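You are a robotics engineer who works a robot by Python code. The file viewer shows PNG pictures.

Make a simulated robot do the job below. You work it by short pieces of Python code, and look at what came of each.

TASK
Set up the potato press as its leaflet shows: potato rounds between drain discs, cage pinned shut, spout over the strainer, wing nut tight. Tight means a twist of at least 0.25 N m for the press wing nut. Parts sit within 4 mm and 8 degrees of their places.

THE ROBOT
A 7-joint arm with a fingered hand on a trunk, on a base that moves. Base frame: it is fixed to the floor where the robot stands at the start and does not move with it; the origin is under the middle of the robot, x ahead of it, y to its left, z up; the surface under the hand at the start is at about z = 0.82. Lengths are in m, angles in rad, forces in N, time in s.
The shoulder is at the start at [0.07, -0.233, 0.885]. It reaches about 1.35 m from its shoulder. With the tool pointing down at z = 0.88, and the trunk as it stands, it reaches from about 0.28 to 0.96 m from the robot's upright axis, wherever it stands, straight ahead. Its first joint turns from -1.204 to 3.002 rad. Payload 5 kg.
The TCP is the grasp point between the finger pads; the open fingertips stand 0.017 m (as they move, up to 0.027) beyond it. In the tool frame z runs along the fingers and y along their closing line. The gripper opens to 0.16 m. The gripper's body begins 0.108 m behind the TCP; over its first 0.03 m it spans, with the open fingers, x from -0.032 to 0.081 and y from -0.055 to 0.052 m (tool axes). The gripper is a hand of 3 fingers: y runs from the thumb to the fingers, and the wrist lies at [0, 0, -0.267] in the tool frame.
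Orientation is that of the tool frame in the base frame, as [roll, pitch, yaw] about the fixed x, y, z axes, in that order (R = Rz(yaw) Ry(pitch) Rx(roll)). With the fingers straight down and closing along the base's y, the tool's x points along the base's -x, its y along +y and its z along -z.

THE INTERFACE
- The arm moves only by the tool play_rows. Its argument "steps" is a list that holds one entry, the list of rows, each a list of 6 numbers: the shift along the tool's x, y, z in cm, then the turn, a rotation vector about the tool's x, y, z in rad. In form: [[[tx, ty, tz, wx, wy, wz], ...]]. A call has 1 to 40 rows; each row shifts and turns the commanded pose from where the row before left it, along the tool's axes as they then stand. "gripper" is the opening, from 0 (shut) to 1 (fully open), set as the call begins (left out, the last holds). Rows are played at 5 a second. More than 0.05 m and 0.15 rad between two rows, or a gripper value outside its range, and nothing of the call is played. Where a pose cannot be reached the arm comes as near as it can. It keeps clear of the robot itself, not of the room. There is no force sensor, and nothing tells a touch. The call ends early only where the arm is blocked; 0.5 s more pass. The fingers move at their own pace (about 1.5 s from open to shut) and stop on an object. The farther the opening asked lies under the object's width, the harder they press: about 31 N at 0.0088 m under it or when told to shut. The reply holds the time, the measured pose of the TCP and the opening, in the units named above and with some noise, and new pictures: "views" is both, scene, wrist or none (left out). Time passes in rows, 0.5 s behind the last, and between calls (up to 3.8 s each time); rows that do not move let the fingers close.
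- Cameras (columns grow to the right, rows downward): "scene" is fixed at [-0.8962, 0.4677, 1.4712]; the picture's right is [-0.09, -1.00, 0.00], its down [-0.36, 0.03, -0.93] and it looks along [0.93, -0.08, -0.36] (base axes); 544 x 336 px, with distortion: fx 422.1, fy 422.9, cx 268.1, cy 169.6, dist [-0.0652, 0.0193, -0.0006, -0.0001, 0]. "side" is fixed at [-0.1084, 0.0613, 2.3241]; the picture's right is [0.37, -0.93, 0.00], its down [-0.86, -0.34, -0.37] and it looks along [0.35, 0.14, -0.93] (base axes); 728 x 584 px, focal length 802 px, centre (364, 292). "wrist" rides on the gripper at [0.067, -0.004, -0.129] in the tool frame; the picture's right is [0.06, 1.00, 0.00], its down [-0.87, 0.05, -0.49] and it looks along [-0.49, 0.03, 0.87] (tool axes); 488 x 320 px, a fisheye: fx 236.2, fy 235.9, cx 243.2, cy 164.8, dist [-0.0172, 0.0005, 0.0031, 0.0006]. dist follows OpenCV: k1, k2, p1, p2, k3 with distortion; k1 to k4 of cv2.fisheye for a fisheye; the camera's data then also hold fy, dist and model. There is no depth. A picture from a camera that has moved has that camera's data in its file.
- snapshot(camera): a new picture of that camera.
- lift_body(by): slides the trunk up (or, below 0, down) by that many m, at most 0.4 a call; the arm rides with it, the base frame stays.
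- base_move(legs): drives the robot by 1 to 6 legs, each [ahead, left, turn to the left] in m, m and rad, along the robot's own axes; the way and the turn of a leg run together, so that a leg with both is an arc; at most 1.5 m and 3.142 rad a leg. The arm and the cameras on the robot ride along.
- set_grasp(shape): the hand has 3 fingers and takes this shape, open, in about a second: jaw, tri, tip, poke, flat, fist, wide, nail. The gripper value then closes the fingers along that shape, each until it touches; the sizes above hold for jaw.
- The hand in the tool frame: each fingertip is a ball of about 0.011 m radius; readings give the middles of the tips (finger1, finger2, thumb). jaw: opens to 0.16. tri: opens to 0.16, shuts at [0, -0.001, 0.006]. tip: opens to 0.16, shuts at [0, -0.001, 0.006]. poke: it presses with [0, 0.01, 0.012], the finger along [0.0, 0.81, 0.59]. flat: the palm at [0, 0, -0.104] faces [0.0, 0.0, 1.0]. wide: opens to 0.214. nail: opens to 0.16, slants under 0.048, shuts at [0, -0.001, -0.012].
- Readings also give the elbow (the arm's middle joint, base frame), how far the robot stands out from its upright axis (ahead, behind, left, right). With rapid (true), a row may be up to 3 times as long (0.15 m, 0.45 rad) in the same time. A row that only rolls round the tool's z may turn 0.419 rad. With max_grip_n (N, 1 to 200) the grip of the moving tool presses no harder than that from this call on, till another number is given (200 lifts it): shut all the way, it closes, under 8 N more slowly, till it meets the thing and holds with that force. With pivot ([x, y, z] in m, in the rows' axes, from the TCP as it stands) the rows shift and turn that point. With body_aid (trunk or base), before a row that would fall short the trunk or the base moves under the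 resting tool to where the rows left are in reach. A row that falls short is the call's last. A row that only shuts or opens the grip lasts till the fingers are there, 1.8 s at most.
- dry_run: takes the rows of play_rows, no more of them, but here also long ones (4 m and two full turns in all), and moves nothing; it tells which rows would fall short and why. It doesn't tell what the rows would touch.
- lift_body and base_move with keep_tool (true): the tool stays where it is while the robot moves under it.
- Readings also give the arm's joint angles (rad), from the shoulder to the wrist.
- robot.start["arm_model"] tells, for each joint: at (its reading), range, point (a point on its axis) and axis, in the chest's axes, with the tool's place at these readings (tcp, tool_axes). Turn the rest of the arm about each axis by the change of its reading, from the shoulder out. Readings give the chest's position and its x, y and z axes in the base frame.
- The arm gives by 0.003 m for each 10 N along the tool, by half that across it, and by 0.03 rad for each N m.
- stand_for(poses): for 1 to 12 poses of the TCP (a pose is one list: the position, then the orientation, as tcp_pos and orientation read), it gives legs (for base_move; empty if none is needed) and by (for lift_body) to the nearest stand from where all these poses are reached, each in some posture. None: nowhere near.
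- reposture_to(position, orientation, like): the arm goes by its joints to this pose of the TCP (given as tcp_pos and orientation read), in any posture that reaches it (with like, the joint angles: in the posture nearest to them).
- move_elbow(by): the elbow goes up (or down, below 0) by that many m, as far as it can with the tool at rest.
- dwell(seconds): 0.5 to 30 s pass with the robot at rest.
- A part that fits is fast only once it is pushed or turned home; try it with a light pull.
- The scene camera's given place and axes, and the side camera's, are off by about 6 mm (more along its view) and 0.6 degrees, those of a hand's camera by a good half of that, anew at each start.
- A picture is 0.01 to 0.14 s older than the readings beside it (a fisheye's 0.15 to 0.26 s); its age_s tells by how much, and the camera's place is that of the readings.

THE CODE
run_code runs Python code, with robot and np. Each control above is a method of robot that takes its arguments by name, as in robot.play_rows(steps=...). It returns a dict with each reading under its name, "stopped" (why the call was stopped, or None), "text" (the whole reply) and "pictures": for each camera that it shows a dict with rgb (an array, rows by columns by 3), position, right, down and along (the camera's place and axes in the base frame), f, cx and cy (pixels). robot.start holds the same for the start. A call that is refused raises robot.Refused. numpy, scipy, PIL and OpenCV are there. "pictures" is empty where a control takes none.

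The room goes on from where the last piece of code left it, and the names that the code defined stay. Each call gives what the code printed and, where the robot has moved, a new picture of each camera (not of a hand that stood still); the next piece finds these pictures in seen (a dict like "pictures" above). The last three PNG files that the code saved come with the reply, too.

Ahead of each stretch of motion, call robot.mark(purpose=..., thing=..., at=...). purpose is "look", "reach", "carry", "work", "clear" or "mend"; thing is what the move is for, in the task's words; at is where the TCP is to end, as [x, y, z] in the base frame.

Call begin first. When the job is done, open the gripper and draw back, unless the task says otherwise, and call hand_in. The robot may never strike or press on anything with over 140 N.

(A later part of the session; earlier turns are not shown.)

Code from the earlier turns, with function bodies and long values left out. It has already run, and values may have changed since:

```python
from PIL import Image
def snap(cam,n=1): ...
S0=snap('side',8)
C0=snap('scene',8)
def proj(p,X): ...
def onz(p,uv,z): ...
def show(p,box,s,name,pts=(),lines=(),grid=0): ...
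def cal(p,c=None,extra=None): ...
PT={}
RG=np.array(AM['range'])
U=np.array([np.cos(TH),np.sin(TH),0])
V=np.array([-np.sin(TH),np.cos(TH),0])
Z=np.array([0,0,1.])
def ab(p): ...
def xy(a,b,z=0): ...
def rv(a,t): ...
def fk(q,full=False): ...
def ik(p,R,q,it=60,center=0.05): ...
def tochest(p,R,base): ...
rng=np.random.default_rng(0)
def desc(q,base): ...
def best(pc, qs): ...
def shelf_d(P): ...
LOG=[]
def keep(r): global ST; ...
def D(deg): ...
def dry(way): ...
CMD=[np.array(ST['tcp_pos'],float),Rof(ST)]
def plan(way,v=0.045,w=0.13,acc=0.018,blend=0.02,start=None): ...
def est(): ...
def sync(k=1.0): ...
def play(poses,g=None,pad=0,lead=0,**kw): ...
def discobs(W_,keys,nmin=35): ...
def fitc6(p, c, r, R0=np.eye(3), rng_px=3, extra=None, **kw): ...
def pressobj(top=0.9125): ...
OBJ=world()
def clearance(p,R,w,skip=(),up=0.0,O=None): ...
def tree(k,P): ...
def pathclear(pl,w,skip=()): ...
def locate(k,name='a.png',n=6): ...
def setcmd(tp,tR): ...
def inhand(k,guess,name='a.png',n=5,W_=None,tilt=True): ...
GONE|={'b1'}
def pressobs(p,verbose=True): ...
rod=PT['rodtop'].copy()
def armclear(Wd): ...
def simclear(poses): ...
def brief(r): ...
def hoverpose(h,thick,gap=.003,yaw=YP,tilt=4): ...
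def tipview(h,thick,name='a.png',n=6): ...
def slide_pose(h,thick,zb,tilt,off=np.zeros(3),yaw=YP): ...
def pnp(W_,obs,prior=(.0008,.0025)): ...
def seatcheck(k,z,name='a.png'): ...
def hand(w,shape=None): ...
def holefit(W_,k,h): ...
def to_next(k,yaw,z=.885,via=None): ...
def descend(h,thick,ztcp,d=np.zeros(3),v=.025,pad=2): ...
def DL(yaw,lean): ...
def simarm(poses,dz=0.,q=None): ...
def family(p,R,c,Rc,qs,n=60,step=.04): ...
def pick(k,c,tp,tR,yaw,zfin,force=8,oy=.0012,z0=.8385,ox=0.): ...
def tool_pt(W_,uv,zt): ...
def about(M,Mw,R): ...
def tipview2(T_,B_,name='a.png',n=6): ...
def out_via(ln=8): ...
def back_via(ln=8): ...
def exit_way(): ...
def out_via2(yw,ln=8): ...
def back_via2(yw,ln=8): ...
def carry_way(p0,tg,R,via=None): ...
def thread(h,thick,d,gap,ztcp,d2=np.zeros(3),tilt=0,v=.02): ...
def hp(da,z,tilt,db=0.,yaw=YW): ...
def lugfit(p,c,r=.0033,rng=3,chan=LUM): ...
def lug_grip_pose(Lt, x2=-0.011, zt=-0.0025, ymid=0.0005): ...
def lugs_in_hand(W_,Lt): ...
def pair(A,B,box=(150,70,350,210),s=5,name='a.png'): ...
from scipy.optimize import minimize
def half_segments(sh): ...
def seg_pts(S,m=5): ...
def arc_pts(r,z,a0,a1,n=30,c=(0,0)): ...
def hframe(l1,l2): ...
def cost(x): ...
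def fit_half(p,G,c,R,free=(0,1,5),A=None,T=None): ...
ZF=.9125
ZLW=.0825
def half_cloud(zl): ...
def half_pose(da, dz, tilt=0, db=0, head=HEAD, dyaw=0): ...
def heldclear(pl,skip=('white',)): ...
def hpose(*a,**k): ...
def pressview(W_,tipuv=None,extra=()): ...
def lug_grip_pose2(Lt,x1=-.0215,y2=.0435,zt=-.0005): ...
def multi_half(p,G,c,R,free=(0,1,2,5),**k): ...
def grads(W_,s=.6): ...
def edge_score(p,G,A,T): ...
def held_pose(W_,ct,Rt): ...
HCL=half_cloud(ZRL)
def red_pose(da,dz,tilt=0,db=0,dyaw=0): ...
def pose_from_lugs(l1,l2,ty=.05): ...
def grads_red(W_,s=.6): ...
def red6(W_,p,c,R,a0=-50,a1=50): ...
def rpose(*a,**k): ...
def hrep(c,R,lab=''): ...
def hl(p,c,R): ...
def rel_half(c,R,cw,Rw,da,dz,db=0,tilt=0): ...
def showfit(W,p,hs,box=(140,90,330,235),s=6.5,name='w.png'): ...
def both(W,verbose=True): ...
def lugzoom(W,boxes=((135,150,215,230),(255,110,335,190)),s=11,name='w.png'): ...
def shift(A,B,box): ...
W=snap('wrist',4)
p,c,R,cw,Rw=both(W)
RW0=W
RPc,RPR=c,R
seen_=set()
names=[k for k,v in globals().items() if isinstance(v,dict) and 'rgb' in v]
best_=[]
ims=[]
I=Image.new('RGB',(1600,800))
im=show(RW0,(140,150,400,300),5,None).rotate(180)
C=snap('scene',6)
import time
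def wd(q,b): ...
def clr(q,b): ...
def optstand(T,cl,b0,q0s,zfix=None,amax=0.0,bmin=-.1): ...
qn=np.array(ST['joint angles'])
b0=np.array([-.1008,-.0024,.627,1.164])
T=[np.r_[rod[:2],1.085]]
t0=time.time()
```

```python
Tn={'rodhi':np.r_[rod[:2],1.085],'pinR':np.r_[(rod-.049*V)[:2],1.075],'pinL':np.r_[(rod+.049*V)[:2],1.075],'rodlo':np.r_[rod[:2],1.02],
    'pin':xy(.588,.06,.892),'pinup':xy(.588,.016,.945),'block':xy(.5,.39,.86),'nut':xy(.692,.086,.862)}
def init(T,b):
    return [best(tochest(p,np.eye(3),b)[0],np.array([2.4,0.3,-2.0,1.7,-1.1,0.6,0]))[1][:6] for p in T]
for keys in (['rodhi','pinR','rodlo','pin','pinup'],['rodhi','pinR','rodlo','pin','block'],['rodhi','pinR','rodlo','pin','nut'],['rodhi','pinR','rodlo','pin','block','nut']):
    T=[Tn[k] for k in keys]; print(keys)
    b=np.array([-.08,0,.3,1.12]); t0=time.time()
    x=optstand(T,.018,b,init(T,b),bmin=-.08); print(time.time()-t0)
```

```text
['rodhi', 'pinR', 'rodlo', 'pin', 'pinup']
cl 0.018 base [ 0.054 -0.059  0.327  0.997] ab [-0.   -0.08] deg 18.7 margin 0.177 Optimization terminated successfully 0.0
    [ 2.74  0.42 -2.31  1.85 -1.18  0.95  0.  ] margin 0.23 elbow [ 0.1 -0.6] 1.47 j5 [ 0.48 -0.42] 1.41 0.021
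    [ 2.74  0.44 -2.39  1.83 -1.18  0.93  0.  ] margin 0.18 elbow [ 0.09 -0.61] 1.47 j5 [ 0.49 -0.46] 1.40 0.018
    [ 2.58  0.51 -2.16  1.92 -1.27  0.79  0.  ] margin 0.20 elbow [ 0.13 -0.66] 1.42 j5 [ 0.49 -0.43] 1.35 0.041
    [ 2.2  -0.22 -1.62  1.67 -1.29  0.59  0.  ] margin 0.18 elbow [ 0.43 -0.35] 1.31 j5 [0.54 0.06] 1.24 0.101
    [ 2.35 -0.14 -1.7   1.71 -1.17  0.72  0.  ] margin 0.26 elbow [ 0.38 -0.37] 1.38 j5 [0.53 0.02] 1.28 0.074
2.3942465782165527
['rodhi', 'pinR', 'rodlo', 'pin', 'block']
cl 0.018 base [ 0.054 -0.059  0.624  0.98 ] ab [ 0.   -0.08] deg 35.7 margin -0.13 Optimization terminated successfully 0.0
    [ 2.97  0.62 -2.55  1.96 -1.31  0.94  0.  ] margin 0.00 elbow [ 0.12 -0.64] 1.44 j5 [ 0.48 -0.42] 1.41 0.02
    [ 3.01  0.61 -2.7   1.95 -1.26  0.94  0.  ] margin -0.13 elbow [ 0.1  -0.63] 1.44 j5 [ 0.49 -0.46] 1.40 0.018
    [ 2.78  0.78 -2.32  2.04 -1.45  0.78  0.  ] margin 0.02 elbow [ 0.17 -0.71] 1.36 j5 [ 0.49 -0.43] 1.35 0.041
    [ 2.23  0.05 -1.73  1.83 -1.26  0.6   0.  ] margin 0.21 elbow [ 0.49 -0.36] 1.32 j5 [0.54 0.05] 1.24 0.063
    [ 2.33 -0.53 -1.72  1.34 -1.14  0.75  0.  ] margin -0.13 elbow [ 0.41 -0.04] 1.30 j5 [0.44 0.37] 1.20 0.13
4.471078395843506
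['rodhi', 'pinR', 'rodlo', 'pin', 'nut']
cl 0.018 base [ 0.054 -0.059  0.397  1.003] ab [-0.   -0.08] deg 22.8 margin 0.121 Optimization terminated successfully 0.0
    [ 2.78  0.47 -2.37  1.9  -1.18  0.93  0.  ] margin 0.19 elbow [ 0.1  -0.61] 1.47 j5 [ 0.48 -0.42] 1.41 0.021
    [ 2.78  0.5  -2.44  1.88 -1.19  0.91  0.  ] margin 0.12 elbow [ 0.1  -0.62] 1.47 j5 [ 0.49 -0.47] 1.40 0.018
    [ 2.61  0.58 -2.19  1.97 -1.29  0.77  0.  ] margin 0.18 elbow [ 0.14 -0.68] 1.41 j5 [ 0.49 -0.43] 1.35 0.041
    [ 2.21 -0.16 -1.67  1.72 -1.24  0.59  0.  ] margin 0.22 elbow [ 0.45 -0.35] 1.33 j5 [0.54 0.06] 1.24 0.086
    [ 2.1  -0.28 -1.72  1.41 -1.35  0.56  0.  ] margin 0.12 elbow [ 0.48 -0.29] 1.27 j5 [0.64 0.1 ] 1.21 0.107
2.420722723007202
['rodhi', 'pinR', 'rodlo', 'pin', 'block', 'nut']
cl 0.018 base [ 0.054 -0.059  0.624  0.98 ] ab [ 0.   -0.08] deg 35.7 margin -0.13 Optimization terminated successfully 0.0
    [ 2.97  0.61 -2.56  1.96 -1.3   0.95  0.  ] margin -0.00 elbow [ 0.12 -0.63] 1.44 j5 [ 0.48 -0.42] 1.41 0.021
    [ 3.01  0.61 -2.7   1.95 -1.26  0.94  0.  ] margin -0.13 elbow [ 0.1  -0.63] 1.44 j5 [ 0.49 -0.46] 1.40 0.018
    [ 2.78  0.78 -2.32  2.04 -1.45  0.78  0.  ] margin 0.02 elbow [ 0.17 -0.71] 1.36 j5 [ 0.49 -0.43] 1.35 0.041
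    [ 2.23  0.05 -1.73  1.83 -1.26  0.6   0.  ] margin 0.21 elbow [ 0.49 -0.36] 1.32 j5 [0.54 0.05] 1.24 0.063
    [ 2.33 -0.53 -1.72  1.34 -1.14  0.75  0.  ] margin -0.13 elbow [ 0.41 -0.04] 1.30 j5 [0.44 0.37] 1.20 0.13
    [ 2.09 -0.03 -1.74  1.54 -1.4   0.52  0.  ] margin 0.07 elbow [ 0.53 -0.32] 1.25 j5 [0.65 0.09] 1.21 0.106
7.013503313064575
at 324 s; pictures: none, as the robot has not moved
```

```python
def marg(p,b,cl=.018,qs=None,R=None):
    pc=rv(Z,b[2]).T@(p-[b[0],b[1],b[3]])
    zt=np.array([0,0,-1.]) if R is None else rv(Z,b[2]).T@R[:,2]
    def ce(x):
        a,Ra=fk(np.r_[x[:6],0]); return np.r_[a-pc,Ra[:2,2]-zt[:2]]
    def ci(x): return np.r_[x[:6]-RG[:6,0]-x[6],RG[:6,1]-x[:6]-x[6],clr(x[:6],b)-cl]
    qs=np.array([2.5,0.3,-2.1,1.7,-1.15,0.7]) if qs is None else qs[:6]
    s=minimize(lambda x:-x[6],np.r_[qs,0],constraints=[{'type':'eq','fun':ce},{'type':'ineq','fun':ci}],method='SLSQP',options={'maxiter':50,'ftol':1e-5})
    ok=np.abs(ce(s.x)).max()<1e-3 and ci(s.x).min()>-1e-3
    return (s.x[6] if ok else -9),s.x[:6]
keys=['rodhi','pinR','rodlo','pin','nut','block']; print(keys)
t0=time.time()
for (x,y) in [(-.1008,-.0024),(-.05,-.03),(0,-.04)]:
  for th in (.1,.2,.3,.4):
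    for z in (1.0,1.08,1.164):
        b=np.array([x,y,th,z]); print((x,y),th,z,[round(marg(Tn[k],b)[0],2) for k in keys])
print(time.time()-t0)
```

```text
['rodhi', 'pinR', 'rodlo', 'pin', 'nut', 'block']
(-0.1008, -0.0024) 0.1 1.0 [np.float64(-0.01), np.float64(-0.07), np.float64(0.27), np.float64(0.13), np.float64(-0.06), np.float64(-0.3)]
(-0.1008, -0.0024) 0.1 1.08 [np.float64(0.0), np.float64(-0.06), np.float64(0.31), np.float64(0.12), np.float64(-0.34), np.float64(-0.35)]
(-0.1008, -0.0024) 0.1 1.164 [-9, -9, np.float64(0.34), -9, -9, np.float64(-0.41)]
(-0.1008, -0.0024) 0.2 1.0 [np.float64(-0.08), np.float64(-0.14), np.float64(0.23), np.float64(0.22), np.float64(0.05), np.float64(-0.24)]
(-0.1008, -0.0024) 0.2 1.08 [np.float64(-0.07), np.float64(-0.14), np.float64(0.28), np.float64(0.21), -9, np.float64(-0.28)]
(-0.1008, -0.0024) 0.2 1.164 [-9, -9, np.float64(-0.61), -9, np.float64(0.06), np.float64(-0.38)]
(-0.1008, -0.0024) 0.3 1.0 [np.float64(-0.16), np.float64(-0.23), np.float64(0.19), np.float64(0.31), np.float64(0.16), np.float64(-0.17)]
(-0.1008, -0.0024) 0.3 1.08 [np.float64(-0.16), np.float64(-0.24), np.float64(0.24), np.float64(0.3), -9, np.float64(-0.2)]
(-0.1008, -0.0024) 0.3 1.164 [np.float64(-0.24), -9, np.float64(0.25), -9, -9, -9]
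(-0.1008, -0.0024) 0.4 1.0 [np.float64(-0.26), np.float64(-0.33), np.float64(0.15), np.float64(0.39), np.float64(0.26), np.float64(-0.08)]
(-0.1008, -0.0024) 0.4 1.08 [np.float64(-0.52), np.float64(-0.35), np.float64(0.2), np.float64(0.19), np.float64(-218.55), np.float64(-0.1)]
(-0.1008, -0.0024) 0.4 1.164 [-9, -9, -9, np.float64(-29.19), -9, -9]
(-0.05, -0.03) 0.1 1.0 [np.float64(0.12), np.float64(0.05), np.float64(0.32), np.float64(0.07), np.float64(-0.12), np.float64(-0.36)]
(-0.05, -0.03) 0.1 1.08 [np.float64(0.13), np.float64(0.05), np.float64(0.35), np.float64(0.05), np.float64(-0.62), np.float64(-0.42)]
(-0.05, -0.03) 0.1 1.164 [-9, -9, -9, -9, -9, np.float64(-1.56)]
(-0.05, -0.03) 0.2 1.0 [np.float64(0.06), np.float64(-0.02), np.float64(0.28), np.float64(0.16), np.float64(-0.0), np.float64(-0.31)]
(-0.05, -0.03) 0.2 1.08 [np.float64(0.06), np.float64(-0.03), np.float64(0.32), np.float64(0.15), np.float64(-0.28), np.float64(-0.36)]
(-0.05, -0.03) 0.2 1.164 [np.float64(-0.03), -9, np.float64(0.2), np.float64(0.14), -9, -9]
(-0.05, -0.03) 0.3 1.0 [np.float64(-0.02), np.float64(-0.1), np.float64(0.24), np.float64(0.25), np.float64(0.11), np.float64(-0.25)]
(-0.05, -0.03) 0.3 1.08 [-9, np.float64(-0.12), np.float64(0.28), np.float64(0.24), np.float64(-21.18), np.float64(-0.29)]
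(-0.05, -0.03) 0.3 1.164 [np.float64(-0.15), np.float64(-2520281.09), -9, -9, np.float64(-0.01), -9]
(-0.05, -0.03) 0.4 1.0 [np.float64(-0.11), np.float64(-0.2), np.float64(0.19), np.float64(0.34), np.float64(0.21), np.float64(-0.17)]
(-0.05, -0.03) 0.4 1.08 [-9, np.float64(-0.23), np.float64(0.23), np.float64(0.16), -9, np.float64(-0.2)]
(-0.05, -0.03) 0.4 1.164 [-9, np.float64(-89059754.64), -9, np.float64(-1.18), -9, np.float64(-0.49)]
(0, -0.04) 0.1 1.0 [np.float64(0.25), np.float64(0.16), np.float64(0.36), np.float64(0.04), np.float64(-0.14), np.float64(-0.38)]
(0, -0.04) 0.1 1.08 [np.float64(0.23), np.float64(0.14), np.float64(0.39), np.float64(0.01), np.float64(-3.5), np.float64(-0.45)]
(0, -0.04) 0.1 1.164 [np.float64(0.14), -9, -9, -9, np.float64(-1.25), np.float64(-0.55)]
(0, -0.04) 0.2 1.0 [np.float64(0.19), np.float64(0.09), np.float64(0.32), np.float64(0.12), np.float64(-0.03), np.float64(-0.35)]
(0, -0.04) 0.2 1.08 [-9, np.float64(0.06), np.float64(0.35), np.float64(0.11), np.float64(-0.34), np.float64(-0.41)]
(0, -0.04) 0.2 1.164 [np.float64(0.05), np.float64(-0.06), -9, -9, -9, -9]
(0, -0.04) 0.3 1.0 [np.float64(0.12), np.float64(0.01), np.float64(0.27), np.float64(0.22), np.float64(0.08), np.float64(-0.29)]
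(0, -0.04) 0.3 1.08 [-9, np.float64(-0.02), np.float64(0.31), np.float64(0.2), np.float64(-0.21), np.float64(-0.35)]
(0, -0.04) 0.3 1.164 [-9, -9, -9, np.float64(0.18), -9, np.float64(-0.7)]
(0, -0.04) 0.4 1.0 [np.float64(-45.79), np.float64(-0.08), np.float64(0.23), np.float64(0.3), np.float64(0.18), np.float64(-0.23)]
(0, -0.04) 0.4 1.08 [-9, np.float64(-0.17), np.float64(-48067.1), -9, -9, -9]
(0, -0.04) 0.4 1.164 [-9, -9, -9, -9, np.float64(-9.95), np.float64(-58194.05)]
34.693053007125854
at 324 s; pictures: none, as the robot has not moved
```

```python
t0=time.time()
for z in (.8,1.0,1.164,1.35,1.54):
    b=np.array([-.1008,-.0024,.627,z]); res=[]
    for i in range(14):
        qs=rng.uniform(RG[:,0],RG[:,1]); 
        q,e=ik(*tochest(Tn['rodhi'],D(40),b),qs,it=50)
        if e>.03: continue
        m,q=marg(Tn['rodhi'],b,qs=q)
        if m>-.4 and not any(np.abs(q-o[1]).max()<.2 for o in res): res.append((m,q))
    print('z',z)
    for m,q in sorted(res,key=lambda x:-x[0]): print('   ',round(m,2),desc(np.r_[q,0],b),clr(q,b).min().round(3))
print(time.time()-t0)
```

```text
z 0.8
    0.02 [2.86 0.08 2.54 1.3  1.44 1.48 0.  ] margin 0.02 elbow [ 0.14 -0.26] 1.33 j5 [ 0.47 -0.53] 1.36 0.025
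    -0.07 [ 2.6  -0.19  2.34  1.28 -1.53  2.08  0.  ] margin -0.07 elbow [ 0.28 -0.13] 1.27 j5 [ 0.59 -0.41] 1.31 0.025
z 1.0
    0.23 [ 2.73 -0.17  2.33  1.75  0.89  1.04  0.  ] margin 0.23 elbow [ 0.22 -0.13] 1.50 j5 [ 0.46 -0.47] 1.40 0.025
    -0.2 [-0.19  2.76  0.04  1.75 -0.84  1.05  0.  ] margin -0.20 elbow [ 0.07 -0.39] 1.51 j5 [ 0.49 -0.41] 1.40 0.018
z 1.164
    0.21 [ 2.57 -0.19  2.35  1.92  0.74  0.76  0.  ] margin 0.21 elbow [ 0.29 -0.13] 1.62 j5 [ 0.47 -0.46] 1.42 0.025
z 1.35
z 1.54
14.61056923866272
at 324 s; pictures: none, as the robot has not moved
```

```python
S=snap('side',3); ps=cal(S)
L=[]
def foot(b,sq=True):
    if sq: P=np.array([[.28,.28,0],[.28,-.28,0],[-.28,-.28,0],[-.28,.28,0],[.28,.28,0]])
    else: P=np.array([[.28*np.cos(t),.28*np.sin(t),0] for t in np.linspace(0,6.3,40)])
    return P@rv(Z,b[2]).T+[b[0],b[1],.2]
im0=show(S0,(0,0,728,584),1.5,None,lines=[proj(cal(S0),foot([0,0,0])),proj(cal(S0),foot([0,0,0],False))]); im0.save('a.png')
im=show(S,(0,0,728,584),1.5,None,lines=[proj(ps,foot([-.1085,0,.627],False)),proj(ps,[xy(a,-.43,0) for a in (-.3,.3)]),proj(ps,[xy(a,-.43,.85) for a in (-.3,.3)])]); im.save('b.png')
show(C0,(0,0,544,336),2,'c.png')
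```

```text
at 324 s; pictures: a.png, b.png, c.png
```

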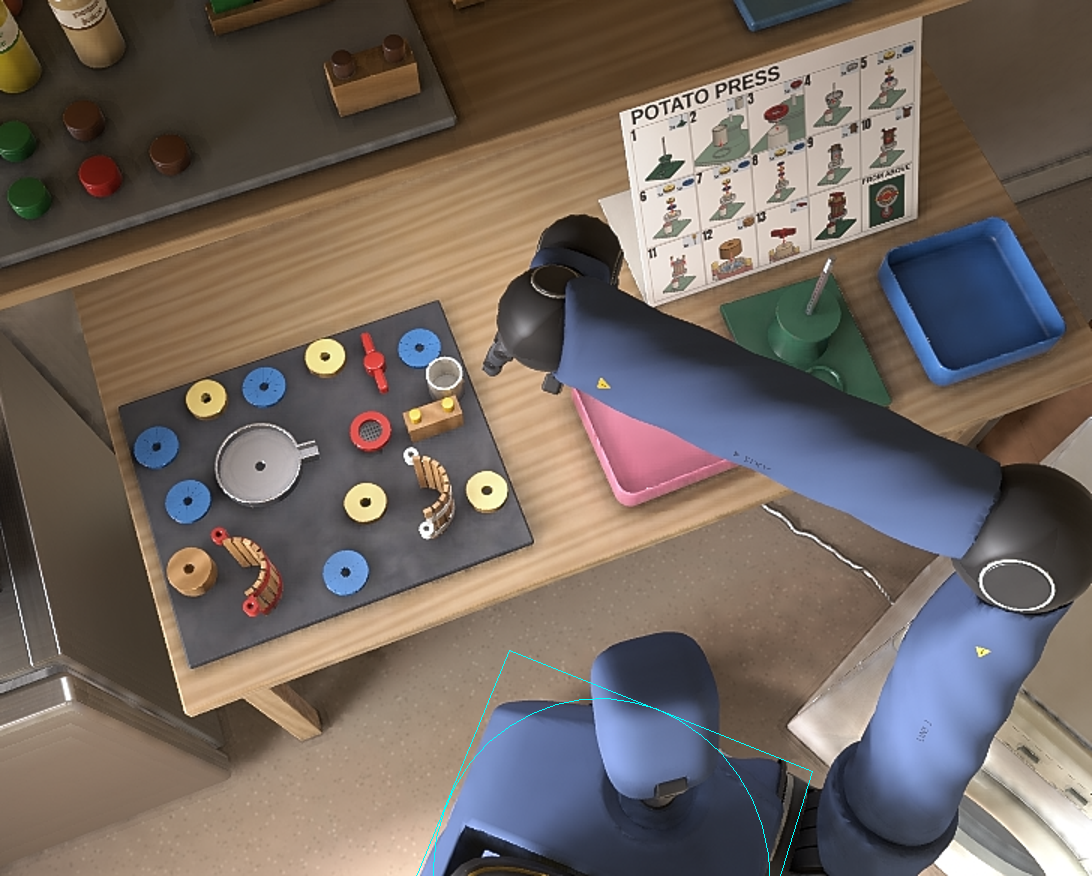

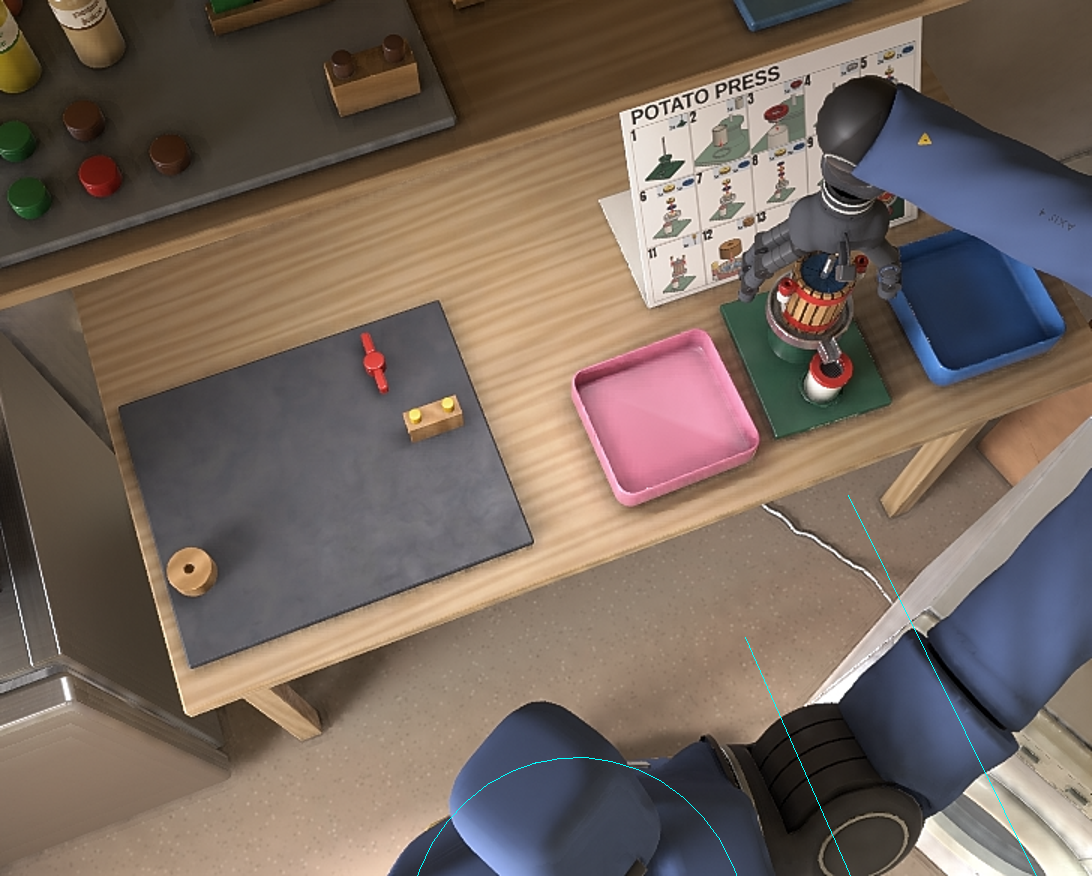

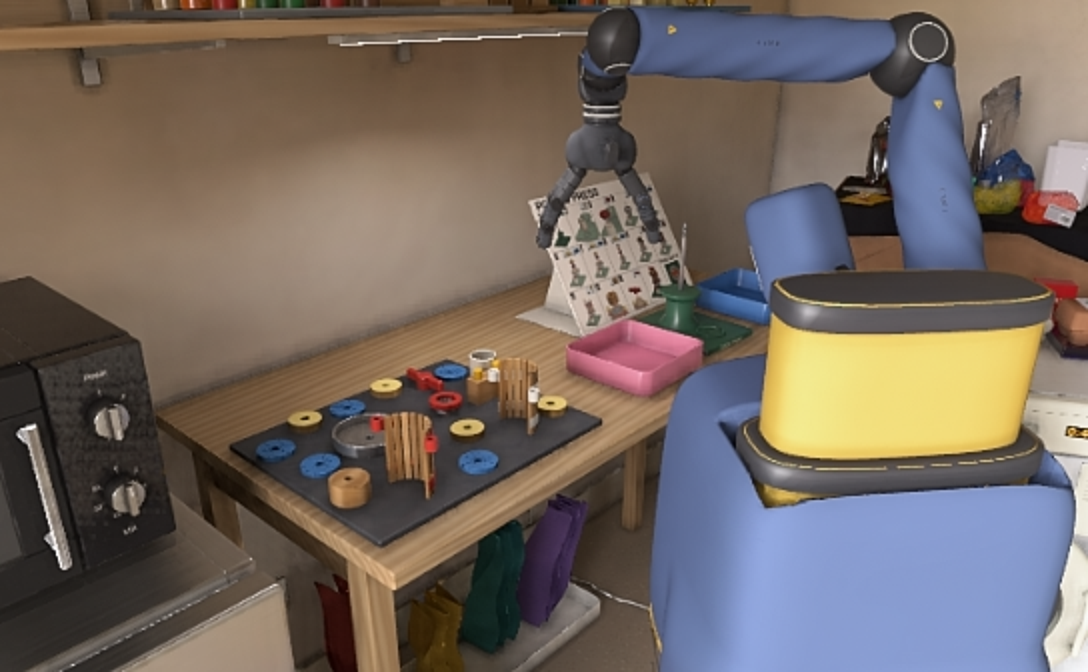

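```python
p0=cal(S0)
for uv in [(788,722),(850,790),(955,560),(880,615)]:
    for z in (0,.1,.85):
        P=onz(p0,np.array(uv)/1.5,z); P=np.ravel(P); print(uv,z,P.round(3),ab(P).round(3))
for uv in [(925,610),(1092,415),(1092,800),(1010,750)]:
    for z in (.85,):
        P=onz(ps,np.array(uv)/1.5,z); P=np.ravel(P); print(uv,z,P.round(3),ab(P).round(3))
show(S0,(480,300,728,584),3.5,'a.png',grid=20); show(S,(480,260,728,584),3.5,'b.png',grid=20)
```

```text
(788, 722) 0 [ 0.385 -0.244  0.   ] [ 0.121 -0.44 ]
(788, 722) 0.1 [ 0.364 -0.231  0.1  ] [ 0.114 -0.416]
(788, 722) 0.85 [ 0.205 -0.132  0.85 ] [ 0.063 -0.236]
(850, 790) 0 [ 0.309 -0.389  0.   ] [-0.033 -0.496]
(850, 790) 0.1 [ 0.291 -0.37   0.1  ] [-0.033 -0.469]
(850, 790) 0.85 [ 0.157 -0.224  0.85 ] [-0.035 -0.271]
(955, 560) 0 [ 0.814 -0.459  0.   ] [ 0.294 -0.887]
(955, 560) 0.1 [ 0.774 -0.436  0.1  ] [ 0.28  -0.844]
(955, 560) 0.85 [ 0.477 -0.268  0.85 ] [ 0.173 -0.519]
(880, 615) 0 [ 0.65 -0.35  0.  ] [ 0.246 -0.696]
(880, 615) 0.1 [ 0.618 -0.332  0.1  ] [ 0.234 -0.661]
(880, 615) 0.85 [ 0.373 -0.199  0.85 ] [ 0.142 -0.399]
(925, 610) 0.85 [ 0.4  -0.25  0.85] [ 0.128 -0.454]
(1092, 415) 0.85 [ 0.739 -0.387  0.85 ] [ 0.287 -0.784]
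(1092, 800) 0.85 [ 0.251 -0.492  0.85 ] [-0.145 -0.533]
(1010, 750) 0.85 [ 0.272 -0.389  0.85 ] [-0.06  -0.471]
at 324 s; pictures: a.png, b.png
```

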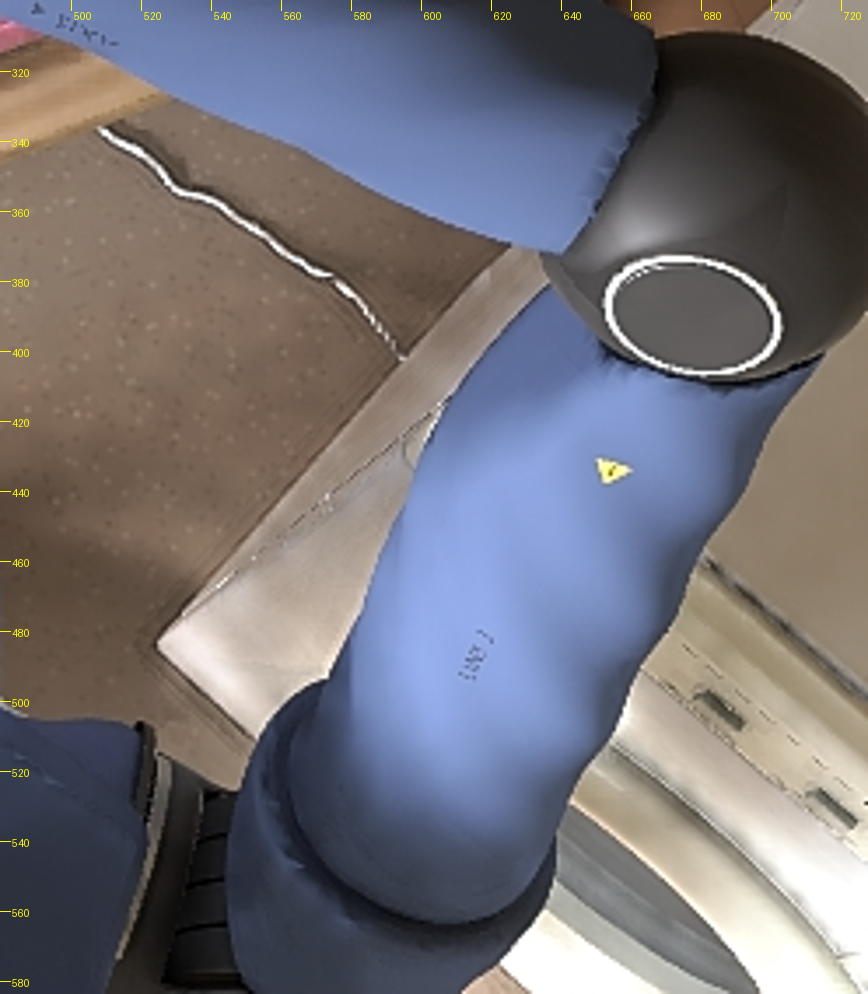

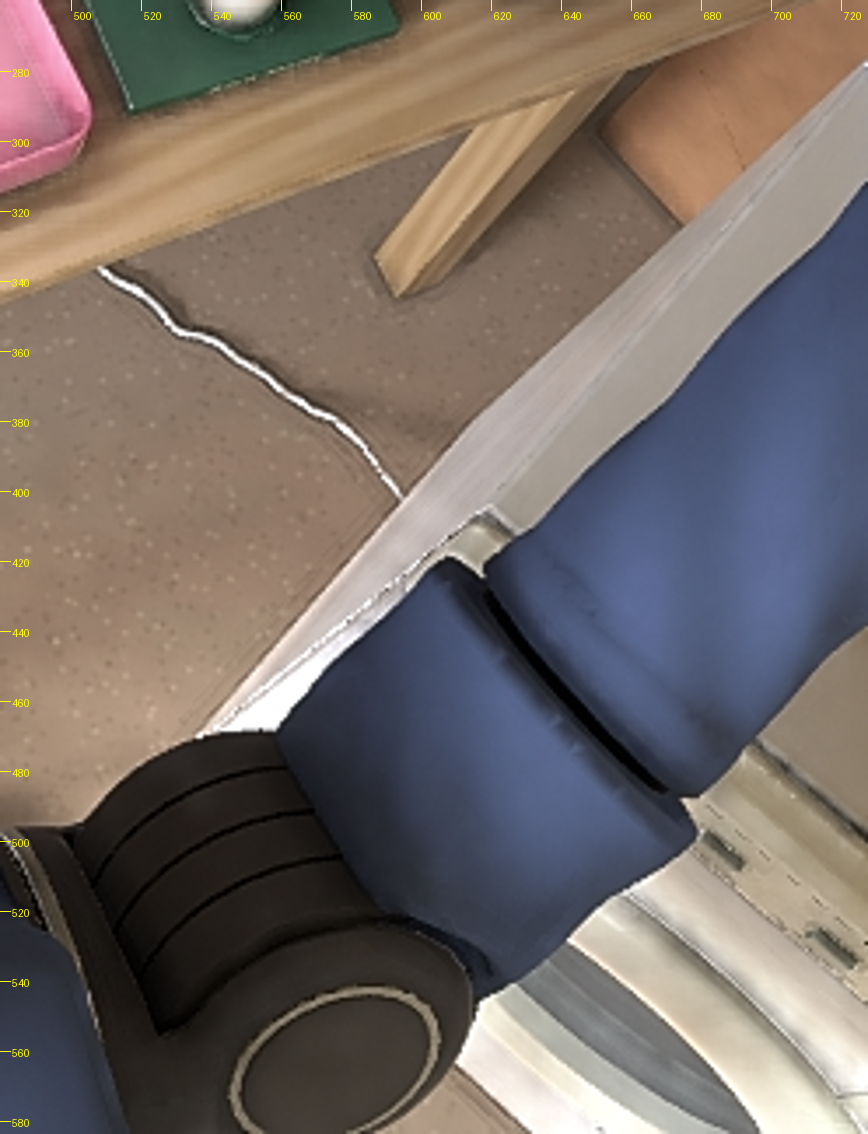

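```python
def simpath(poses,stands,q):
    out=[]
    for (p,R),b in zip(poses,stands):
        q,e=ik(*tochest(p,R,b),q,it=14,center=0.0); out.append((armclear(wd(q,b)),q.copy(),e,np.minimum(q-RG[:,0],RG[:,1]-q)[:6].min()))
    return out
def rep(o,lab=''): print(lab,'clr',np.round([x[0] for x in o],3).min(),'end',round(o[-1][0],3),'marg',round(min(x[3] for x in o),2),'err',round(max(x[2] for x in o),4),'q',o[-1][1].round(2))
bc=np.array([-.1008,-.0024,.627,1.164]); qn=np.array(ST['joint angles'])
PIN2=np.r_[PT['pin2'][:2],0]; PIN1=np.r_[PT['pin1'][:2],0]
LUGR=np.r_[(rod-.049*V)[:2],0]; LUGL=np.r_[(rod+.049*V)[:2],0]
way0=[(xy(.47,-.445,1.02),D(25)),(xy(.46,-.33,1.01),D(35)),(xy(.56,-.02,.95),D(42)),(PIN2+[0,0,.93],D(42))]
pl0=plan(way0); o0=simpath(pl0,[bc]*len(pl0),qn); rep(o0,'out')
def route(b,q,verbose=True,tl=0):
    n=12; hp=pl0[-1]
    o1=simpath([hp]*n,[bc+(np.r_[b[:3],bc[3]]-bc)*t for t in np.linspace(0,1,n)],q)
    o2=simpath([hp]*n,[np.r_[b[:3],bc[3]+(b[3]-bc[3])*t] for t in np.linspace(0,1,n)],o1[-1][1])
    pl1=plan([(PIN2+[0,0,.892],D(42)),(PIN2+[0,0,.945],D(42)),(xy(.48,-.2,1.0),D(42)),(xy(.46,-.42,1.07),D(42)),(LUGR-.04*U+[0,0,1.078],D(42)),(LUGR+[0,0,1.075],D(42))],start=hp,blend=.01)
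    o3=simpath(pl1,[b]*len(pl1),o2[-1][1])
    if verbose: rep(o1,' base'); rep(o2,' lift'); rep(o3,' carry')
    return o1,o2,o3
for b in ([.05,-.055,.33,1.0],[.05,-.055,.2,1.0],[.05,-.055,.1,1.05],[.05,-.055,.2,.9],[.05,-.055,.2,1.1]):
    print(b); route(np.array(b),o0[-1][1])
```

```text
out clr 0.029 end 0.033 marg 0.04 err 0.0 q [ 2.16  0.28 -2.07  1.95 -1.07  0.41  1.52]
[0.05, -0.055, 0.33, 1.0]
 base clr 0.021 end 0.021 marg 0.21 err 0.0 q [ 2.15 -0.19 -1.84  1.82 -1.05  0.46  1.66]
 lift clr 0.021 end 0.08 marg 0.21 err 0.0 q [ 2.34 -0.14 -1.73  1.74 -1.14  0.7   1.57]
 carry clr 0.007 end 0.007 marg 0.0 err 0.0001 q [ 2.58  0.55 -2.14  1.8  -1.46  0.81  0.64]
[0.05, -0.055, 0.2, 1.0]
 base clr 0.032 end 0.035 marg 0.09 err 0.0 q [ 2.17 -0.31 -1.8   1.76 -1.04  0.48  1.6 ]
 lift clr 0.035 end 0.087 marg 0.09 err 0.0 q [ 2.36 -0.25 -1.68  1.67 -1.14  0.72  1.51]
 carry clr 0.006 end 0.006 marg 0.03 err 0.0 q [ 2.52  0.42 -2.06  1.73 -1.43  0.83  0.61]
[0.05, -0.055, 0.1, 1.05]
 base clr 0.033 end 0.045 marg 0.0 err 0.0 q [ 2.19 -0.4  -1.76  1.71 -1.03  0.5   1.55]
 lift clr 0.045 end 0.078 marg 0.0 err 0.0 q [ 2.32 -0.34 -1.67  1.66 -1.1   0.66  1.5 ]
 carry clr 0.006 end 0.006 marg 0.05 err 0.0 q [ 2.44  0.35 -2.02  1.74 -1.33  0.78  0.66]
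[0.05, -0.055, 0.2, 0.9]
 base clr 0.032 end 0.035 marg 0.09 err 0.0 q [ 2.17 -0.31 -1.8   1.76 -1.04  0.48  1.6 ]
 lift clr 0.035 end 0.107 marg 0.09 err 0.0 q [ 2.48 -0.23 -1.65  1.57 -1.2   0.88  1.4 ]
 carry clr 0.005 end 0.005 marg 0.0 err 0.0 q [ 2.68  0.3  -2.23  1.56 -1.46  1.03  0.41]
[0.05, -0.055, 0.2, 1.1]
 base clr 0.032 end 0.035 marg 0.09 err 0.0 q [ 2.17 -0.31 -1.8   1.76 -1.04  0.48  1.6 ]
 lift clr 0.035 end 0.056 marg 0.09 err 0.0 q [ 2.24 -0.28 -1.74  1.74 -1.08  0.57  1.57]
 carry clr 0.005 end 0.005 marg 0.11 err 0.0 q [ 2.41  0.47 -2.05  1.86 -1.32  0.69  0.75]
at 324 s; pictures: none, as the robot has not moved
```

```python
def fam(p,R,b,q):
    return family(p,R,np.array([b[0],b[1],b[3]]),rv(Z,b[2]),q)
for b in ([.05,-.055,.33,1.0],[.05,-.055,.2,1.0],[.05,-.055,.2,1.1],[.07,-.06,.25,1.05]):
    b=np.array(b); o1,o2,o3=route(b,o0[-1][1],False); print(b,ab(b[:2]))
    F=fam(LUGR+[0,0,1.075],D(42),b,o3[-1][1])
    for i,cl,q,Wd in F[::3]:
        back=plan([(LUGR-.04*U+[0,0,1.078],D(42)),(xy(.46,-.42,1.07),D(42)),(xy(.48,-.2,1.0),D(42)),(PIN1+[0,0,.945],D(42)),(PIN1+[0,0,.892],D(42))],start=(LUGR+[0,0,1.075],D(42)),blend=.01)
        o=simpath(back,[b]*len(back),q)
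        print('  ',i,round(cl,3),q.round(2),'elbow',ab(Wd[3]).round(2),Wd[3][2].round(3),'j5',ab(Wd[4]).round(3),'| back marg',round(min(x[3] for x in o),2),'clr',round(min(x[0] for x in o),3),'elbow z',wd(o[-1][1],b)[3][2].round(3))
```

```text
[ 0.05  -0.055  0.33   1.   ] [ 0.     -0.0743]
   -15 0.02 [ 2.82  0.37 -2.55  1.85 -0.98  0.98  0.79] elbow [ 0.08 -0.56] 1.495 j5 [ 0.481 -0.466] | back marg 0.02 clr 0.027 elbow z 1.425
   -12 0.02 [ 2.79  0.4  -2.49  1.84 -1.06  0.96  0.76] elbow [ 0.08 -0.58] 1.484 j5 [ 0.483 -0.465] | back marg 0.08 clr 0.027 elbow z 1.417
   -9 0.018 [ 2.75  0.44 -2.42  1.84 -1.15  0.93  0.73] elbow [ 0.09 -0.6 ] 1.472 j5 [ 0.486 -0.464] | back marg 0.14 clr 0.027 elbow z 1.408
   -6 0.016 [ 2.72  0.47 -2.36  1.83 -1.23  0.91  0.71] elbow [ 0.1  -0.62] 1.459 j5 [ 0.488 -0.464] | back marg 0.17 clr 0.027 elbow z 1.399
   -3 0.013 [ 2.68  0.49 -2.29  1.82 -1.3   0.88  0.68] elbow [ 0.1  -0.63] 1.444 j5 [ 0.491 -0.464] | back marg 0.16 clr 0.027 elbow z 1.388
   0 0.01 [ 2.63  0.52 -2.22  1.81 -1.38  0.85  0.66] elbow [ 0.11 -0.65] 1.43 j5 [ 0.493 -0.465] | back marg 0.08 clr 0.027 elbow z 1.378
   2 0.008 [ 2.6   0.54 -2.17  1.8  -1.43  0.83  0.65] elbow [ 0.12 -0.66] 1.419 j5 [ 0.494 -0.465] | back marg 0.03 clr 0.025 elbow z 1.37
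[ 0.05  -0.055  0.2    1.   ] [ 0.     -0.0743]
   -20 0.02 [ 2.81  0.22 -2.56  1.8  -0.76  1.04  0.86] elbow [ 0.07 -0.5 ] 1.513 j5 [ 0.475 -0.468] | back marg 0.0 clr 0.027 elbow z 1.431
   -17 0.02 [ 2.78  0.25 -2.51  1.79 -0.85  1.02  0.82] elbow [ 0.07 -0.52] 1.505 j5 [ 0.477 -0.466] | back marg 0.05 clr 0.027 elbow z 1.424
   -14 0.02 [ 2.75  0.27 -2.46  1.78 -0.93  1.    0.78] elbow [ 0.07 -0.54] 1.497 j5 [ 0.48  -0.464] | back marg 0.05 clr 0.027 elbow z 1.416
   -11 0.02 [ 2.72  0.3  -2.4   1.78 -1.02  0.98  0.75] elbow [ 0.08 -0.56] 1.487 j5 [ 0.483 -0.463] | back marg 0.06 clr 0.027 elbow z 1.407
   -8 0.019 [ 2.69  0.33 -2.34  1.77 -1.1   0.96  0.71] elbow [ 0.08 -0.57] 1.475 j5 [ 0.486 -0.462] | back marg 0.06 clr 0.027 elbow z 1.398
   -5 0.016 [ 2.65  0.35 -2.28  1.76 -1.19  0.93  0.68] elbow [ 0.09 -0.59] 1.463 j5 [ 0.489 -0.462] | back marg 0.07 clr 0.027 elbow z 1.389
   -2 0.012 [ 2.61  0.38 -2.21  1.75 -1.27  0.9   0.66] elbow [ 0.1  -0.61] 1.45 j5 [ 0.492 -0.462] | back marg 0.07 clr 0.027 elbow z 1.379
   0 0.01 [ 2.58  0.39 -2.17  1.74 -1.32  0.88  0.64] elbow [ 0.1  -0.62] 1.441 j5 [ 0.493 -0.462] | back marg 0.07 clr 0.027 elbow z 1.372
   3 0.007 [ 2.54  0.41 -2.1   1.73 -1.39  0.84  0.62] elbow [ 0.11 -0.64] 1.426 j5 [ 0.496 -0.463] | back marg 0.07 clr 0.024 elbow z 1.361
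[ 0.05  -0.055  0.2    1.1  ] [ 0.     -0.0743]
   -22 0.02 [ 2.71  0.24 -2.56  1.91 -0.68  0.86  0.96] elbow [ 0.1  -0.54] 1.589 j5 [ 0.478 -0.479] | back marg 0.0 clr 0.027 elbow z 1.486
   -19 0.02 [ 2.68  0.28 -2.5   1.9  -0.77  0.85  0.93] elbow [ 0.1  -0.56] 1.578 j5 [ 0.48  -0.478] | back marg 0.0 clr 0.027 elbow z 1.479
   -16 0.02 [ 2.65  0.31 -2.44  1.9  -0.85  0.83  0.9 ] elbow [ 0.1  -0.58] 1.566 j5 [ 0.482 -0.477] | back marg 0.0 clr 0.027 elbow z 1.471
   -13 0.017 [ 2.62  0.35 -2.38  1.89 -0.94  0.81  0.87] elbow [ 0.1 -0.6] 1.553 j5 [ 0.484 -0.476] | back marg 0.0 clr 0.027 elbow z 1.461
   -10 0.015 [ 2.58  0.38 -2.32  1.89 -1.02  0.79  0.84] elbow [ 0.11 -0.62] 1.539 j5 [ 0.487 -0.476] | back marg 0.01 clr 0.027 elbow z 1.45
   -7 0.012 [ 2.54  0.41 -2.25  1.88 -1.1   0.76  0.81] elbow [ 0.11 -0.64] 1.523 j5 [ 0.489 -0.476] | back marg 0.01 clr 0.027 elbow z 1.438
   -4 0.01 [ 2.5   0.43 -2.19  1.87 -1.18  0.74  0.79] elbow [ 0.12 -0.66] 1.507 j5 [ 0.491 -0.476] | back marg 0.02 clr 0.027 elbow z 1.426
   -1 0.007 [ 2.45  0.46 -2.12  1.86 -1.25  0.71  0.77] elbow [ 0.12 -0.67] 1.489 j5 [ 0.494 -0.476] | back marg 0.03 clr 0.025 elbow z 1.413
   1 0.006 [ 2.42  0.47 -2.07  1.86 -1.3   0.69  0.76] elbow [ 0.13 -0.68] 1.477 j5 [ 0.495 -0.477] | back marg 0.03 clr 0.023 elbow z 1.403
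   4 0.003 [ 2.37  0.49 -2.    1.85 -1.37  0.66  0.74] elbow [ 0.13 -0.7 ] 1.458 j5 [ 0.497 -0.478] | back marg 0.03 clr 0.021 elbow z 1.389
   7 0.001 [ 2.32  0.51 -1.92  1.84 -1.44  0.63  0.73] elbow [ 0.14 -0.71] 1.439 j5 [ 0.499 -0.479] | back marg 0.02 clr 0.019 elbow z 1.373
[ 0.07 -0.06  0.25  1.05] [ 0.0115 -0.0915]
   -21 0.02 [ 2.8   0.28 -2.56  1.92 -0.74  0.93  0.95] elbow [ 0.09 -0.55] 1.554 j5 [ 0.475 -0.476] | back marg 0.0 clr 0.027 elbow z 1.466
   -18 0.02 [ 2.77  0.32 -2.51  1.92 -0.83  0.92  0.92] elbow [ 0.09 -0.57] 1.544 j5 [ 0.477 -0.475] | back marg 0.03 clr 0.027 elbow z 1.459
   -15 0.02 [ 2.74  0.35 -2.45  1.91 -0.91  0.9   0.89] elbow [ 0.09 -0.59] 1.532 j5 [ 0.479 -0.474] | back marg 0.04 clr 0.027 elbow z 1.45
   -12 0.02 [ 2.7   0.38 -2.39  1.9  -1.    0.88  0.86] elbow [ 0.1  -0.61] 1.52 j5 [ 0.482 -0.473] | back marg 0.05 clr 0.027 elbow z 1.441
   -9 0.019 [ 2.66  0.41 -2.32  1.9  -1.08  0.86  0.83] elbow [ 0.1  -0.63] 1.506 j5 [ 0.484 -0.473] | back marg 0.06 clr 0.027 elbow z 1.431
   -6 0.016 [ 2.62  0.44 -2.26  1.89 -1.16  0.83  0.81] elbow [ 0.11 -0.65] 1.492 j5 [ 0.486 -0.472] | back marg 0.06 clr 0.027 elbow z 1.42
   -3 0.014 [ 2.58  0.47 -2.19  1.88 -1.24  0.81  0.78] elbow [ 0.11 -0.66] 1.476 j5 [ 0.488 -0.472] | back marg 0.07 clr 0.027 elbow z 1.409
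   0 0.011 [ 2.53  0.49 -2.12  1.87 -1.31  0.78  0.77] elbow [ 0.12 -0.68] 1.46 j5 [ 0.491 -0.473] | back marg 0.07 clr 0.027 elbow z 1.397
   2 0.009 [ 2.5   0.51 -2.07  1.87 -1.36  0.76  0.75] elbow [ 0.13 -0.69] 1.448 j5 [ 0.492 -0.473] | back marg 0.07 clr 0.027 elbow z 1.388
   5 0.007 [ 2.45  0.52 -1.99  1.86 -1.43  0.73  0.74] elbow [ 0.14 -0.71] 1.431 j5 [ 0.494 -0.474] | back marg 0.03 clr 0.025 elbow z 1.375
at 324 s; pictures: none, as the robot has not moved
```

```python
print(HCL.shape,HCL.min(0),HCL.max(0))
OBJ['redP']=np.r_[rod[:2],ZF+ZLW]+HCL@RPR.T
sync(.5)
wayA=[(xy(.475,-.45,1.018),D(24)),(xy(.455,-.40,1.016),D(30))]
plA=plan(wayA,blend=.012)
print(pathclear(plA,.149)); print(simclear(plA)[0])
hoverP=(PIN2+[0,0,.925]-.012*U,D(42))
plB=plan([(xy(.47,-.25,1.0),D(36)),(xy(.56,-.03,.95),D(42)),hoverP],start=plA[-1])
print(len(plA),len(plB)); print(simclear(plA+plB)[0])
print(dry(plA+plB))
```

```text
(2320, 3) [-0.0088 -0.058  -0.0825] [0.0395 0.058  0.0215]
[(0.0226, 'redP'), (0.023, 'redP'), (0.0454, 'redP'), (0.0464, 'redP')]
[0.028 0.063 0.08  0.087]
4 12
[0.028 0.063 0.08  0.087 0.088 0.088 0.089 0.088 0.081 0.073 0.067 0.062 0.055 0.047 0.043 0.041]
every row is in reach
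at 324 s; pictures: scene, wrist, side
```

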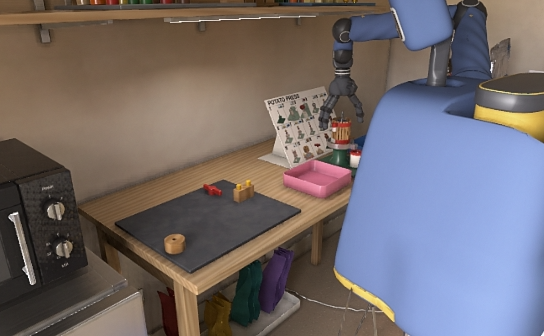

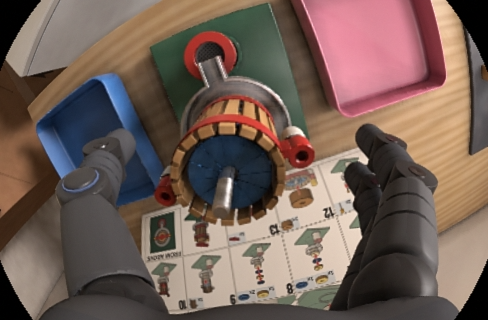

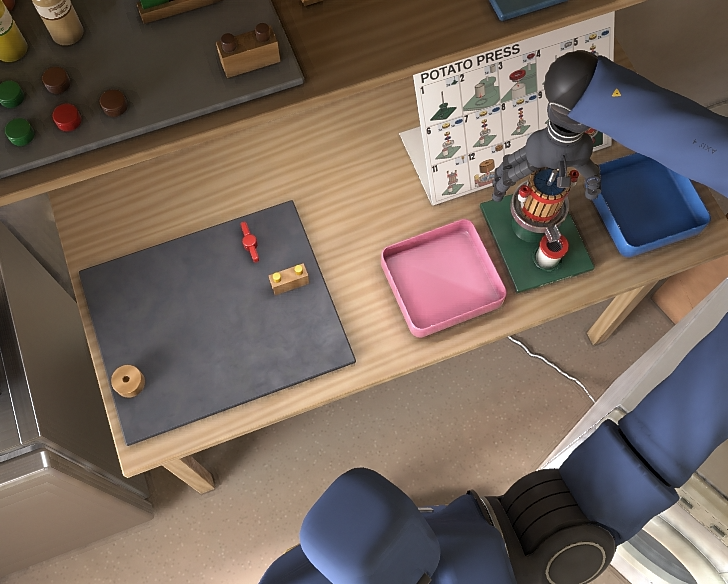

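```python
robot.mark(purpose='clear',thing='red cage half',at=[float(x) for x in plA[-1][0]])
r=play(plA,pad=1)
RW1=snap('wrist',4); RS1=snap('side',3)
hoverP=(PIN2+[0,0,.932]-.004*U,D(42))
plB=plan([(xy(.47,-.25,1.0),D(36)),(xy(.56,-.03,.955),D(42)),hoverP])
print(pathclear(plB,.149)[:3],pathclear(plB,.03))
robot.mark(purpose='reach',thing='cage pin',at=[float(x) for x in hoverP[0]])
r=play(plB,g=.026,pad=1)
show(RW1,(0,0,488,320),2.5,'a.png')
q=np.array(ST['joint angles']); n=12
for b in ([.05,-.055,.3,1.0],):
    b=np.array(b)
    o1=simpath([hoverP]*n,[np.r_[bc[:3],bc[3]+(b[3]-bc[3])*t] for t in np.linspace(0,1,n)],q); rep(o1,'lift')
    o2=simpath([hoverP]*n,[np.r_[(bc+(b-bc)*t)[:3],b[3]] for t in np.linspace(0,1,n)],o1[-1][1]); rep(o2,'base'); print(wd(o2[-1][1],b)[3])
```

```text
t 324.9 tcp [0.6058, 0.0104, 1.0157] ab [ 0.4554 -0.3996] yaw 30.11 lean [-0.0008  0.0014] w 0.1489 stopped None q [2.571, 1.018, -2.356, 2.171, -1.41, 0.445, 1.094] shelf 0.088 chest tilt [0.0055, -0.0026]
   rows 5 err mm (a,b,z) [ 0.4  0.4 -0.3] rot mrad [ 1.6 -0.3  2. ]
[(0.0444, 'redP'), (0.044, 'redP'), (0.052, 'redP')] [(0.0466, 'redP'), (0.055, 'redP'), (0.072, 'redP'), (0.0926, 'redP'), (0.1093, 'pink'), (0.1013, 'pink'), (0.0943, 'pink'), (0.0891, 'pink'), (0.0743, 'pin2'), (0.0461, 'pin2'), (0.0322, 'pin2'), (0.0278, 'pin1')]
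t 328.3 tcp [0.419, 0.4016, 0.9321] ab [0.5802 0.0155] yaw 41.8 lean [-0.0055 -0.0014] w 0.0265 stopped None q [2.173, 0.297, -2.066, 1.979, -1.07, 0.41, 1.539] shelf 0.036 chest tilt [0.005, 0.0007]
   rows 13 err mm (a,b,z) [-4.  -0.2  0.1] rot mrad [ 2.6  5.  -3.5]
lift clr 0.035 end 0.084 marg 0.29 err 0.0 q [ 2.36  0.3  -2.    1.87 -1.18  0.66  1.44]
base clr 0.083 end 0.083 marg 0.24 err 0.0 q [ 2.37 -0.16 -1.73  1.74 -1.1   0.72  1.58]
[ 0.5161 -0.0214  1.389 ]
at 328 s; pictures: scene, wrist, side, a.png
```

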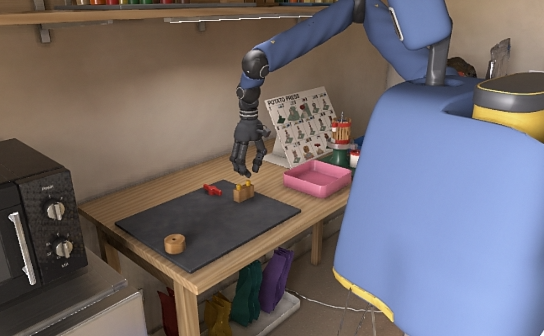

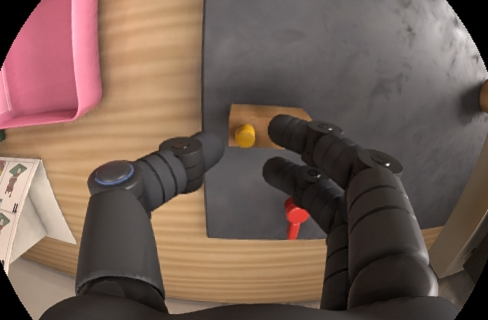

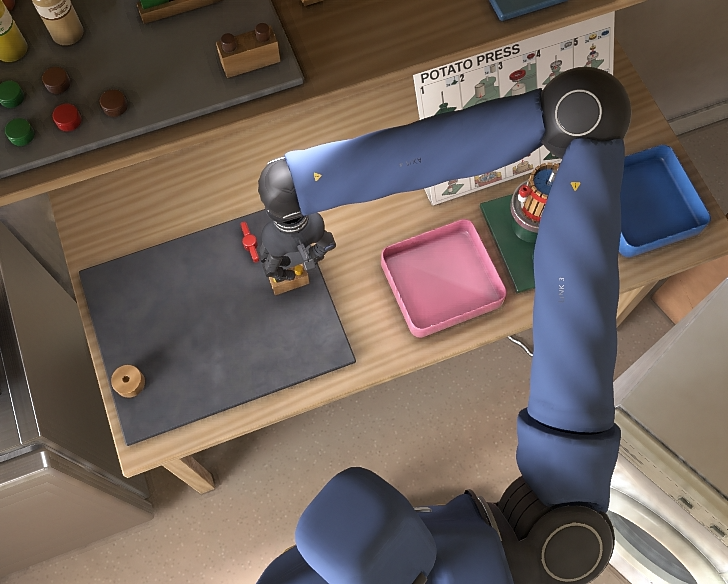

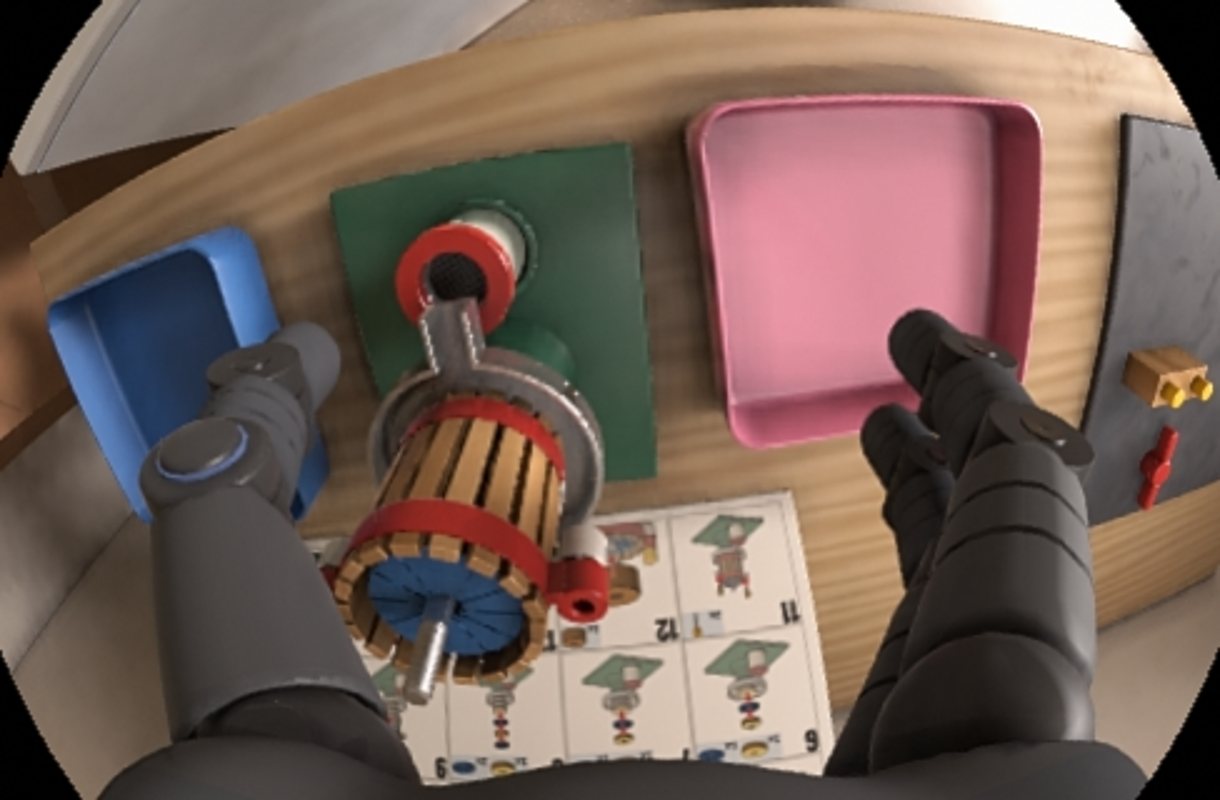

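```python
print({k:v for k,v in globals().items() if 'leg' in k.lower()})
PV0=snap('wrist',4)
robot.mark(purpose='reach',thing='cage pin',at=[float(x) for x in CMD[0]])
r=keep(robot.lift_body(by=-.164,keep_tool=True)); brief(r); print(r['chest position'],r['elbow'])
x,y,h=r['robot x, y, heading']; d=np.array([.044-x,-.054-y]); dth=.30-h
Rm=np.array([[np.cos(h+dth/2),np.sin(h+dth/2)],[-np.sin(h+dth/2),np.cos(h+dth/2)]]); leg=Rm@d*(dth/2)/np.sin(dth/2); print(leg,dth)
```

```text
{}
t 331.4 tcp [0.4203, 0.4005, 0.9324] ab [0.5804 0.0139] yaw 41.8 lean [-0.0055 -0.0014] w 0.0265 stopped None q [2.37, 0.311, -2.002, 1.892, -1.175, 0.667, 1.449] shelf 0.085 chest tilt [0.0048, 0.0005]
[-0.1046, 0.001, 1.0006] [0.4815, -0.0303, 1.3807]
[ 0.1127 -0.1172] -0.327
at 331 s; pictures: scene, wrist, side
```

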